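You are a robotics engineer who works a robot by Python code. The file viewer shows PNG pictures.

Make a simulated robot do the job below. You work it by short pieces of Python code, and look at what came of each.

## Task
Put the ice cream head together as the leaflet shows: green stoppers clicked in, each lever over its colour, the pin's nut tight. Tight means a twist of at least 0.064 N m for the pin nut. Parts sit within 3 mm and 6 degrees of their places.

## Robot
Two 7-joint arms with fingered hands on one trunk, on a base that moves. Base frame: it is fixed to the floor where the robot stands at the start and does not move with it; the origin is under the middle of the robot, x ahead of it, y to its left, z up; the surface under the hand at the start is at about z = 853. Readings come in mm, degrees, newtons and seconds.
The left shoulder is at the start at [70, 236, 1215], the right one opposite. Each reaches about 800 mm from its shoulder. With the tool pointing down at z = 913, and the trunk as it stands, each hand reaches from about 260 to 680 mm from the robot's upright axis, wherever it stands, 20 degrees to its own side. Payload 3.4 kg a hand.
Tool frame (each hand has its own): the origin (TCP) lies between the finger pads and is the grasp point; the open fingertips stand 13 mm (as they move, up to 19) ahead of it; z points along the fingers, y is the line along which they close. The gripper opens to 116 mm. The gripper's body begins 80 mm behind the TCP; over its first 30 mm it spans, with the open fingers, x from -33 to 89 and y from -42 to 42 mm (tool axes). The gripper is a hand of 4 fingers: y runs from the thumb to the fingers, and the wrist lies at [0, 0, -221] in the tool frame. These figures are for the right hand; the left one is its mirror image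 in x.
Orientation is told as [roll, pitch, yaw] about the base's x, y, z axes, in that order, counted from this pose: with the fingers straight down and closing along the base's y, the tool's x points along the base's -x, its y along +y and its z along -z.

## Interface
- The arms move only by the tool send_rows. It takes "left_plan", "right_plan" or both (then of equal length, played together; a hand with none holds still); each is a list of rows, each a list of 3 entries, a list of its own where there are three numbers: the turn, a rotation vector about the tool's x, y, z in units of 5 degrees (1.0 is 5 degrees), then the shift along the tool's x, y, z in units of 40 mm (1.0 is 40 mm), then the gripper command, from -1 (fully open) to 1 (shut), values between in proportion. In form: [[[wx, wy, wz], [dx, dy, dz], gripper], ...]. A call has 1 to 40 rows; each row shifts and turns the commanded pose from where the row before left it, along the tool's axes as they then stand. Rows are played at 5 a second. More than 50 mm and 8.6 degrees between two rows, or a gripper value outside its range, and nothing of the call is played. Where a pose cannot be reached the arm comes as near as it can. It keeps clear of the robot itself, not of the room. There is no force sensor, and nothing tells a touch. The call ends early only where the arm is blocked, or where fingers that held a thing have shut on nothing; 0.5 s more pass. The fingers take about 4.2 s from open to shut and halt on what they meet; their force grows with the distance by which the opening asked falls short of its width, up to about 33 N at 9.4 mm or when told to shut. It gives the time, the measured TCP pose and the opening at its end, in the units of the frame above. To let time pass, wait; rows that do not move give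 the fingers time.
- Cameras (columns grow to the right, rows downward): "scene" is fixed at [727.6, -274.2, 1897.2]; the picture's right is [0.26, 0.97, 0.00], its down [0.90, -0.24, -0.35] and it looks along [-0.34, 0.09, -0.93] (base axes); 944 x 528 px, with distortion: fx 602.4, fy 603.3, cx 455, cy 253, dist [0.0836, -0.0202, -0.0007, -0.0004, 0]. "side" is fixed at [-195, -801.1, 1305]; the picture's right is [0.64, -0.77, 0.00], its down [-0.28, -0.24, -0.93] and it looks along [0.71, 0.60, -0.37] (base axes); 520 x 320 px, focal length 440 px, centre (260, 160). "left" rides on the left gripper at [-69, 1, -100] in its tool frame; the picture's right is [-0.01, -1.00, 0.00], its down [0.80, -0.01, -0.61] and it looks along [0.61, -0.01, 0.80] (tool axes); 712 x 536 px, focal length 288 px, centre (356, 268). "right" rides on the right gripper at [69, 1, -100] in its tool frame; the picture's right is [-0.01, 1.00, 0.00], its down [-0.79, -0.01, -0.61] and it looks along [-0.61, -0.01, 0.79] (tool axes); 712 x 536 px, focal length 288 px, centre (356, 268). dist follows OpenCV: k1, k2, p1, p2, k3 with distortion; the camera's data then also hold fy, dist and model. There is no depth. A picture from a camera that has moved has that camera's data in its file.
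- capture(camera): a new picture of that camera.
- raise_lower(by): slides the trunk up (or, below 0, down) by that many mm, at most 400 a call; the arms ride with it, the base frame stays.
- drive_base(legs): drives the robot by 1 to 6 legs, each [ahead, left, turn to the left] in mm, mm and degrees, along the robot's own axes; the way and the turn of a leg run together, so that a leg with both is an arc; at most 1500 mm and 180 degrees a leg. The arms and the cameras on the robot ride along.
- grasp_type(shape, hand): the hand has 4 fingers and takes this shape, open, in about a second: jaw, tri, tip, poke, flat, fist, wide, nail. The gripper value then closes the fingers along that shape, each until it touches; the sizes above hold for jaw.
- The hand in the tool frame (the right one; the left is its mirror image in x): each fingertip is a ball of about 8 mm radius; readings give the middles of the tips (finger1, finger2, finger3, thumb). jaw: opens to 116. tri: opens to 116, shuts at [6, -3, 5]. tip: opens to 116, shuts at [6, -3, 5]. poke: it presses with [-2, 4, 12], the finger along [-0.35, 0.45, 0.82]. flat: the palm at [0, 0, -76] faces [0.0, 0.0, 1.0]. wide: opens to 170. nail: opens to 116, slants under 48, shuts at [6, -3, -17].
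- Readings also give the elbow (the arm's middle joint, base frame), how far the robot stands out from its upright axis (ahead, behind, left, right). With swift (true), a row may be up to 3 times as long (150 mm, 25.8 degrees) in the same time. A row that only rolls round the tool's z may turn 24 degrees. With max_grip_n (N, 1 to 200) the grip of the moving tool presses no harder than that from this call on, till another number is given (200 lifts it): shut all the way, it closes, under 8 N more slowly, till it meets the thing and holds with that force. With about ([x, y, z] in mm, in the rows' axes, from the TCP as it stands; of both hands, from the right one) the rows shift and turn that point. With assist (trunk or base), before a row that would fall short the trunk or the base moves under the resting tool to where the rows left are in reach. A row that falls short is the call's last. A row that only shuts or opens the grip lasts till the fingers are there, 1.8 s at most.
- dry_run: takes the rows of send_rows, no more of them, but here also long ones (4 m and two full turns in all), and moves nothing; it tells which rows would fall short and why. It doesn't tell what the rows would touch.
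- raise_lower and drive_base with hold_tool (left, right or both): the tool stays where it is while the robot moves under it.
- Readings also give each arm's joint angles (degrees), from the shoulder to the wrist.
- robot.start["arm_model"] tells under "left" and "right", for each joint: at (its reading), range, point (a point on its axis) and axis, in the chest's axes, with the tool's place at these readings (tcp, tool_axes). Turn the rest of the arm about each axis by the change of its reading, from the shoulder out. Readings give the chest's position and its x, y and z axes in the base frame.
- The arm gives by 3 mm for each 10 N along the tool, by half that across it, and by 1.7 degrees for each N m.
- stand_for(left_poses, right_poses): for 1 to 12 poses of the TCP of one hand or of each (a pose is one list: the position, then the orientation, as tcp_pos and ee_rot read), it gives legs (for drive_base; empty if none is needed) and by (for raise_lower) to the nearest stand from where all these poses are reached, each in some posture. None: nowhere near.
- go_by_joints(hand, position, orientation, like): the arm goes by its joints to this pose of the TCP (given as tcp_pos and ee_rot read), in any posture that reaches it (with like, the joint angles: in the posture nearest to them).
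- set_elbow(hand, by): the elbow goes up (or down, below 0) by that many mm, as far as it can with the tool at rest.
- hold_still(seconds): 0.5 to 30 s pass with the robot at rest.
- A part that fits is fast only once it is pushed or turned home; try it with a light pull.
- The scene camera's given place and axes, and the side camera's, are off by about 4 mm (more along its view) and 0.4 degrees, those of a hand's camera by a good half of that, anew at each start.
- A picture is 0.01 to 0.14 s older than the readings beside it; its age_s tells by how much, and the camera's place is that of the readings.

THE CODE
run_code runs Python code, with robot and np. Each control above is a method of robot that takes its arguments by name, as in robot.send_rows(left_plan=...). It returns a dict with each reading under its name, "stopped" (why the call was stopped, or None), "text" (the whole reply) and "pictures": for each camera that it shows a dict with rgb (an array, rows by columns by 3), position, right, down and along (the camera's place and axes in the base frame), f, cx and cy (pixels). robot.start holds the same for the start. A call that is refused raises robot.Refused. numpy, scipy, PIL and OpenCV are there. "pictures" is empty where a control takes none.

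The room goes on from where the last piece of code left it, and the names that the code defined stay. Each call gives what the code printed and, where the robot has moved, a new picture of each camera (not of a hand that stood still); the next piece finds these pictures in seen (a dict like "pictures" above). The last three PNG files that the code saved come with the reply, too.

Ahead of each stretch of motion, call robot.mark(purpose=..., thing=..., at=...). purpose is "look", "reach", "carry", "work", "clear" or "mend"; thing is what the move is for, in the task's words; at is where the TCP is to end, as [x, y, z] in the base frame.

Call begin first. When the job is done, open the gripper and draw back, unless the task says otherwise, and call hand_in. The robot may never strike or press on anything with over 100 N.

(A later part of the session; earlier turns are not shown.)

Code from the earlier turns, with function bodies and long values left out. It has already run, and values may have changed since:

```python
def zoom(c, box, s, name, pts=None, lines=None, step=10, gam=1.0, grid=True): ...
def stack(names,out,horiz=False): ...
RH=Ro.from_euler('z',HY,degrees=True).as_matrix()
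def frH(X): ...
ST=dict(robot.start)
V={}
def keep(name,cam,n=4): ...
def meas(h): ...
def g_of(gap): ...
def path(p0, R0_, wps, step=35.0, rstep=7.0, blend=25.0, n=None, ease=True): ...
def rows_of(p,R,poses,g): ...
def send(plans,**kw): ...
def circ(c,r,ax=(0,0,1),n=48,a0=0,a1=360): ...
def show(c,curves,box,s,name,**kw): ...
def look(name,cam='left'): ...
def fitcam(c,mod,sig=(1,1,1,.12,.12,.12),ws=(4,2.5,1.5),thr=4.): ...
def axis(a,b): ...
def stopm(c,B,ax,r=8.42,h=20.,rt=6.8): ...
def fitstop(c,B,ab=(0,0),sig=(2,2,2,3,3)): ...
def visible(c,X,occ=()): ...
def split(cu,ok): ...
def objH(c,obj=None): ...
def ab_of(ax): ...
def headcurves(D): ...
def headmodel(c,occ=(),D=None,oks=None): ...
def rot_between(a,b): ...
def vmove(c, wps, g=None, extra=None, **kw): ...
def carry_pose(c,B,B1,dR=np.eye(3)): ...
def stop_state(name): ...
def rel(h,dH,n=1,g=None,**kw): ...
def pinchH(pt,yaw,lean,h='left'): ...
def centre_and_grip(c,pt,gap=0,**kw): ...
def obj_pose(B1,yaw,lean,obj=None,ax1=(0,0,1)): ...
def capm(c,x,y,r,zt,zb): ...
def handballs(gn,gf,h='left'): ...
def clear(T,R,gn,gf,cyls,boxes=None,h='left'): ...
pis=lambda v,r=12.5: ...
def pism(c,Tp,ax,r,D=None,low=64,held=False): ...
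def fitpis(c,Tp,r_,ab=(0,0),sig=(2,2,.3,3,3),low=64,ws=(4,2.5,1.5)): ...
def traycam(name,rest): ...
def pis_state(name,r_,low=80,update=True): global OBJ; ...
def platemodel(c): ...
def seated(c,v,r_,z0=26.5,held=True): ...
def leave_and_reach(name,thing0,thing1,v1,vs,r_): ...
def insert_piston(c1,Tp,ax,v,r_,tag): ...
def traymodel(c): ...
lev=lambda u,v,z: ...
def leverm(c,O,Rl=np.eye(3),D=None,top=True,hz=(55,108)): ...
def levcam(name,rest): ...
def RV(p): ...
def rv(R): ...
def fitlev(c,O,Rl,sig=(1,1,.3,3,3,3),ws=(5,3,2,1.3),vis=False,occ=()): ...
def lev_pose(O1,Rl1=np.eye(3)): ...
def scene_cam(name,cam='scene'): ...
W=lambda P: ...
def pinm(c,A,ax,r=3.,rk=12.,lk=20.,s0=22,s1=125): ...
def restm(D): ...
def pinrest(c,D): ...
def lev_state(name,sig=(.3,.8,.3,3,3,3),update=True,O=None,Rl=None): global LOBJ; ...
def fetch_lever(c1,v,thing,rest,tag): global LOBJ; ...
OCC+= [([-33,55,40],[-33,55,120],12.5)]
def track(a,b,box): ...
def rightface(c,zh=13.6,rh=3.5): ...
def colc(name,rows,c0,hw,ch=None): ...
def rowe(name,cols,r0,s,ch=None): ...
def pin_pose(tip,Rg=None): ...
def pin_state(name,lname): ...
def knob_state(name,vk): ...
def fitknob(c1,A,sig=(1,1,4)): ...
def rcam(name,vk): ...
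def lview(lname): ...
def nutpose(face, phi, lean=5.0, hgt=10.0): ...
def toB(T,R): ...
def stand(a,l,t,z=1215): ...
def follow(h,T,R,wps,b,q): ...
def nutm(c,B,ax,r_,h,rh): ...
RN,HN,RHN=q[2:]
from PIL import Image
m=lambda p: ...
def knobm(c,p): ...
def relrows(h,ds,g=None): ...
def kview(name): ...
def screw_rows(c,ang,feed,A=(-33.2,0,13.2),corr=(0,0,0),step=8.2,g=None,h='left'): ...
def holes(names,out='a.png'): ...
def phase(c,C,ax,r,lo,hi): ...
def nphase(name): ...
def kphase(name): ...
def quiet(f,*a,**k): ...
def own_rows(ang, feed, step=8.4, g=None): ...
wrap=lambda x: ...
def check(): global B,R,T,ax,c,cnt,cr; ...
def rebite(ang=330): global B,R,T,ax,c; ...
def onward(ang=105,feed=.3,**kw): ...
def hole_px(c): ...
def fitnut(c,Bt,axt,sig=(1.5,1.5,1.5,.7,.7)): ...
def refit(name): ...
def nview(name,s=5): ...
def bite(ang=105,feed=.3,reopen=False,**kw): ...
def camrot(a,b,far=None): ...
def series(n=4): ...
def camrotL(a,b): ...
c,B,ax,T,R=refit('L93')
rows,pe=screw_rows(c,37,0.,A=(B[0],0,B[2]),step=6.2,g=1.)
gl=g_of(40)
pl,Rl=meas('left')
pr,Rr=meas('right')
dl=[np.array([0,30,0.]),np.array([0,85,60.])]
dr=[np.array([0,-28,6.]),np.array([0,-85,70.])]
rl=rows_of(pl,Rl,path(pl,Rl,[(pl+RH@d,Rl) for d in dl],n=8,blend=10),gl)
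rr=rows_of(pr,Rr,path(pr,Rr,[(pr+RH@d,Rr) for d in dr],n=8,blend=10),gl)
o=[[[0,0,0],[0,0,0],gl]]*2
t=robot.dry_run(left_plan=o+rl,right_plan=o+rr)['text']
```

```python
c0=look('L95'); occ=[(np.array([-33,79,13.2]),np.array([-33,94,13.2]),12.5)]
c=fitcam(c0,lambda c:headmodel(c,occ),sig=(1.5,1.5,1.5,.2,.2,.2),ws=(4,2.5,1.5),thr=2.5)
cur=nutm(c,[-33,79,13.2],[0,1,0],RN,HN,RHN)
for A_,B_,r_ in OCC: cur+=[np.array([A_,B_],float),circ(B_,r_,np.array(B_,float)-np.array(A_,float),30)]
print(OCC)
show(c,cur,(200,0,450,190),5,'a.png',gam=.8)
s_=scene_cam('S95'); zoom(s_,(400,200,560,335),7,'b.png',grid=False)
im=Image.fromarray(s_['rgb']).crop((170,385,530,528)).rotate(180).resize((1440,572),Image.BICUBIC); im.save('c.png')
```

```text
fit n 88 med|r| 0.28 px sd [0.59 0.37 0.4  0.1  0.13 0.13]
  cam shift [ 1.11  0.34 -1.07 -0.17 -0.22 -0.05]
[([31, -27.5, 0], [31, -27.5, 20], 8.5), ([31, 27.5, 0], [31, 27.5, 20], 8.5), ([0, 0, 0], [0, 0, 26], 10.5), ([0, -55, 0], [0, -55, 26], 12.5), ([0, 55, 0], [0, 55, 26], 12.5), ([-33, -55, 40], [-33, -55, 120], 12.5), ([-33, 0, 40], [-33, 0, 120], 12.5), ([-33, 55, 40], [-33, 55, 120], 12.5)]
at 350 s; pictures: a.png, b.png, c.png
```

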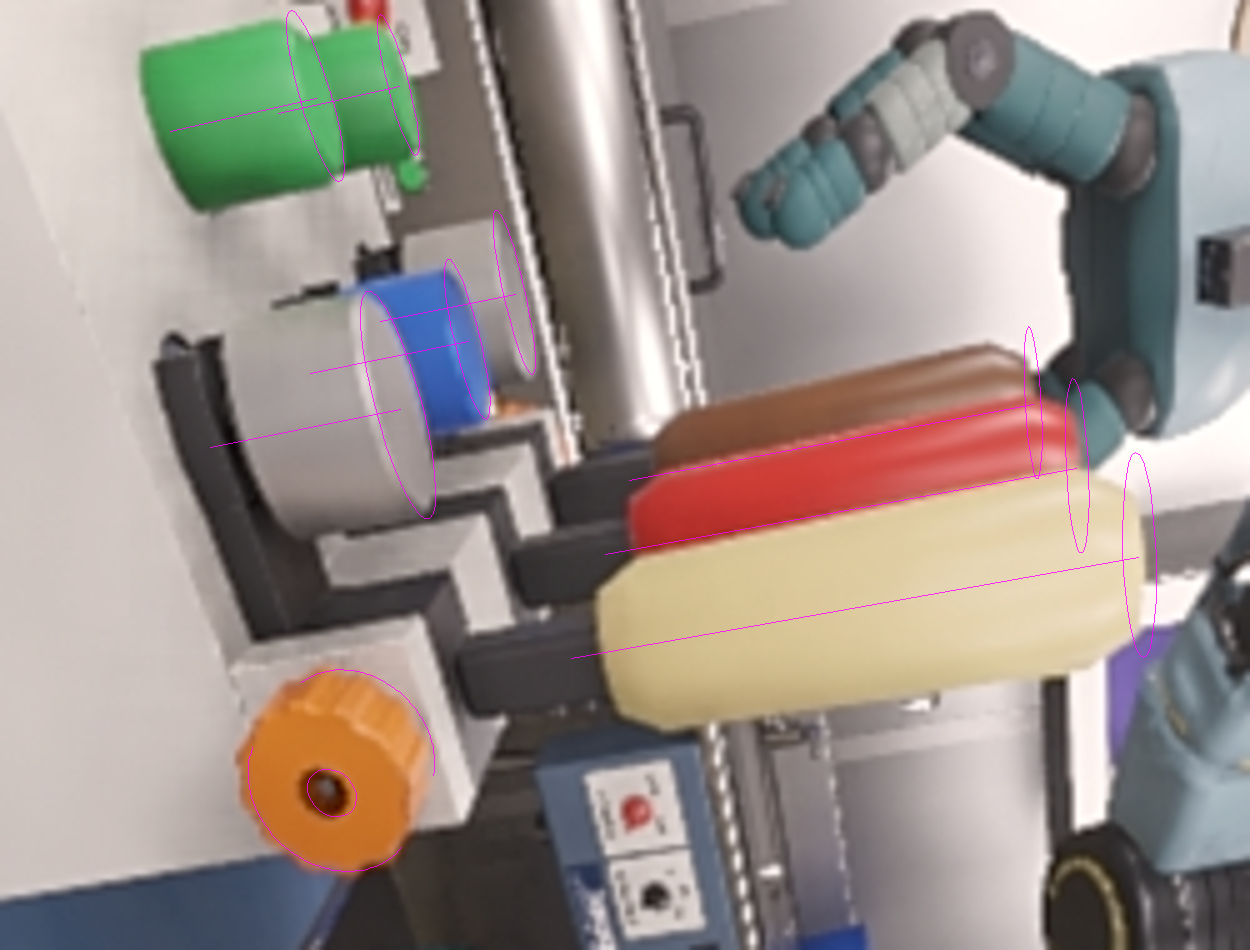

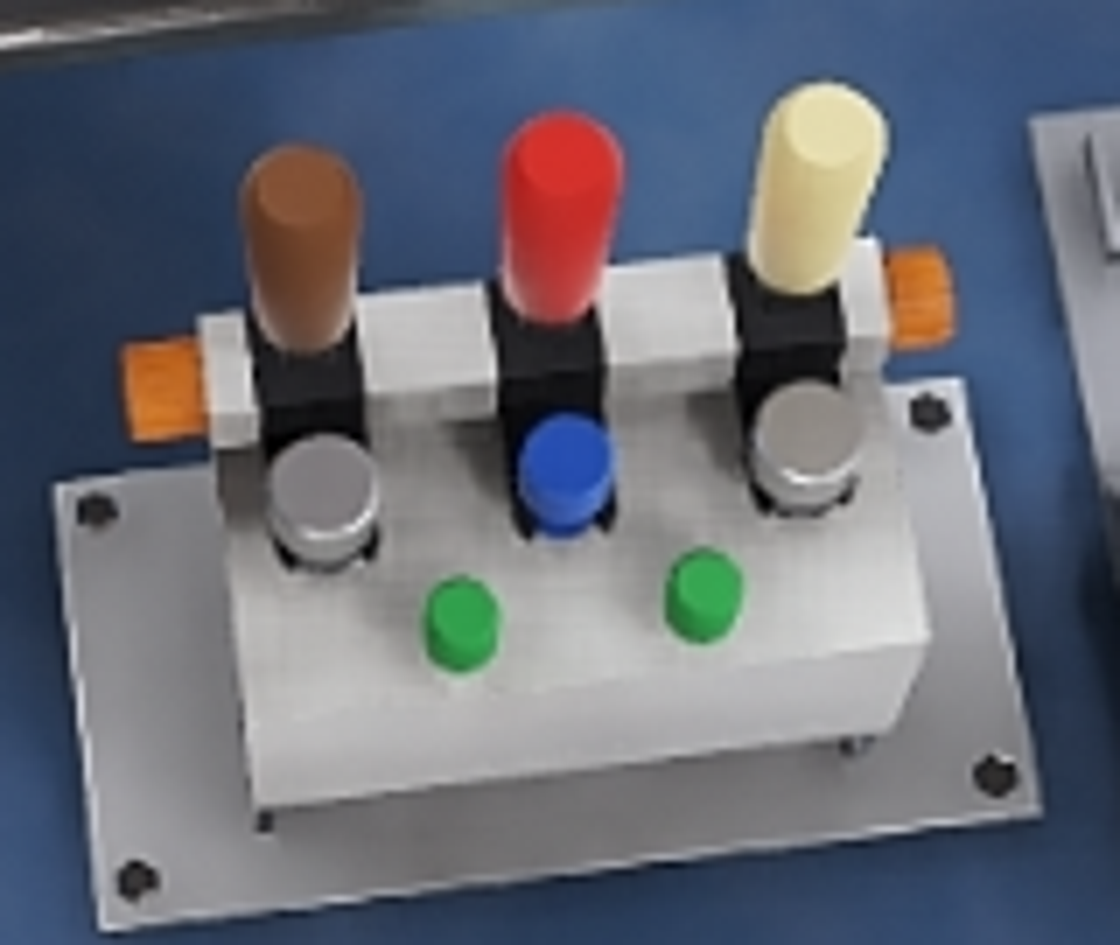

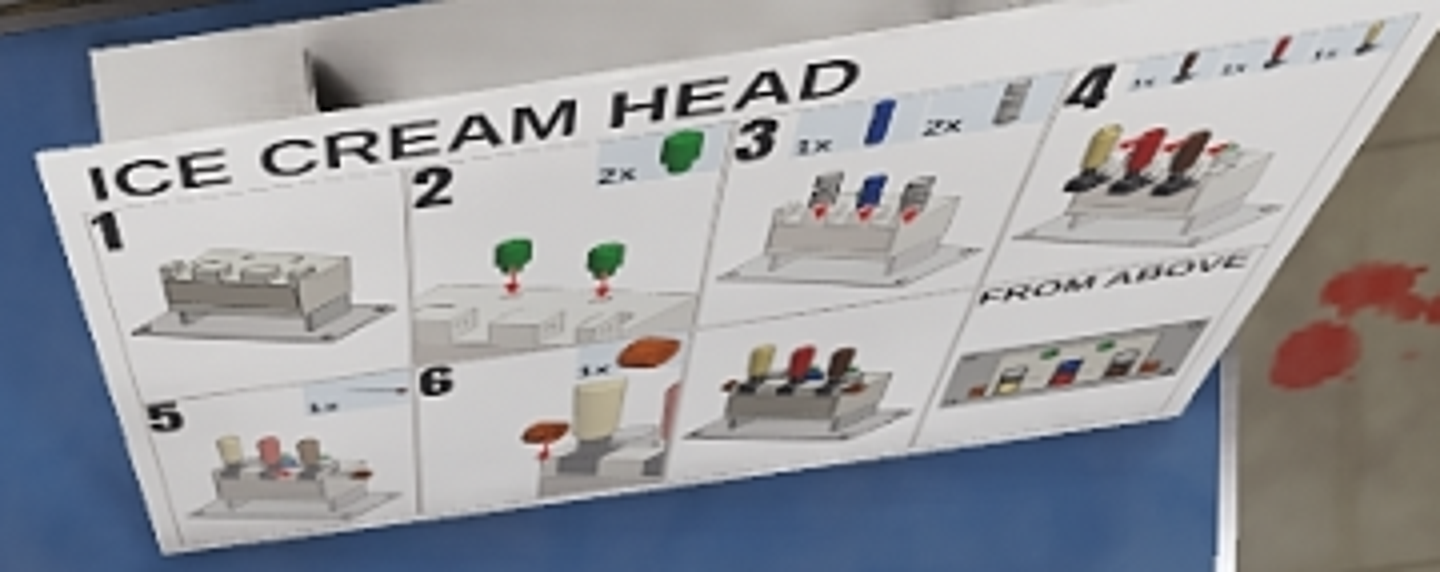

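```python
A_=robot.start['pictures']['scene']['rgb']; Image.fromarray(np.vstack([A_[170:,140:760],s_['rgb'][170:,140:760]]).astype(np.uint8)).resize((930,1074),Image.BICUBIC).save('a.png')
```

```text
at 350 s; pictures: a.png
```

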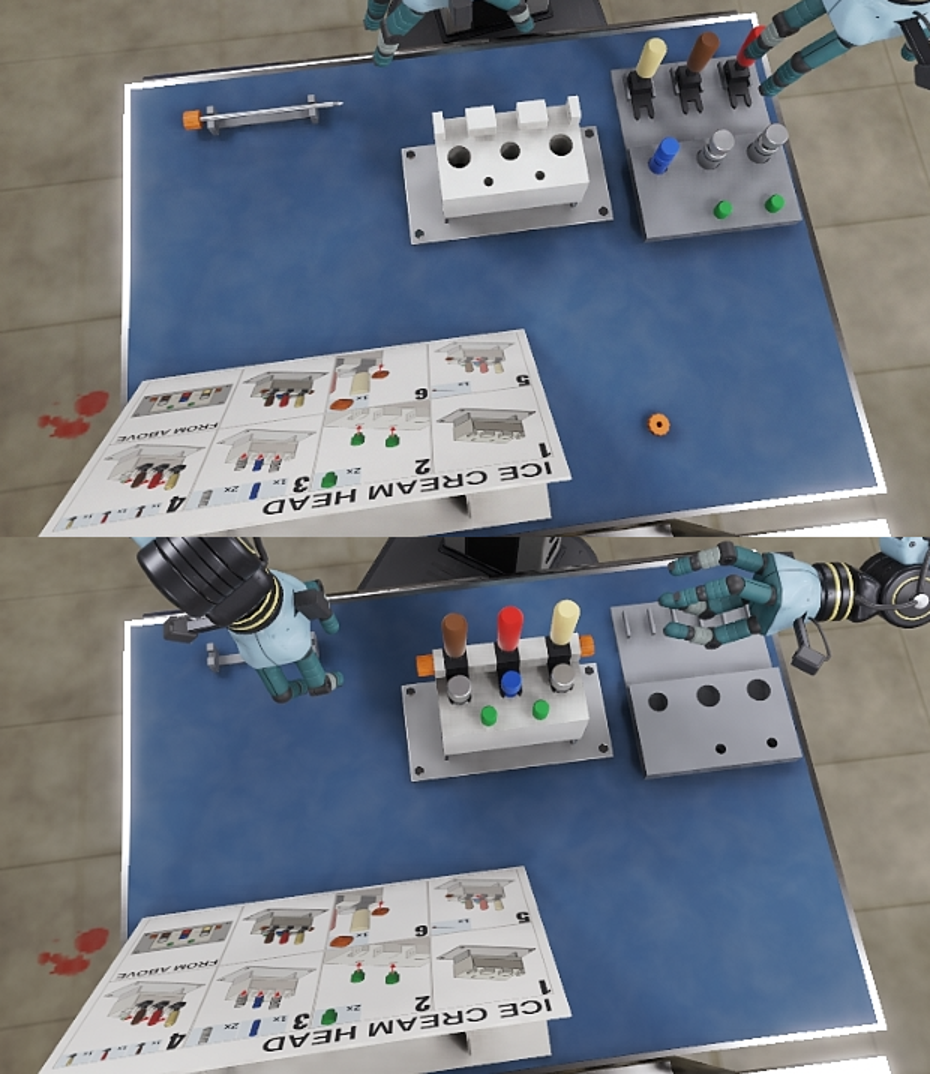

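Request:
hand_in()

```text
Handed in.
```

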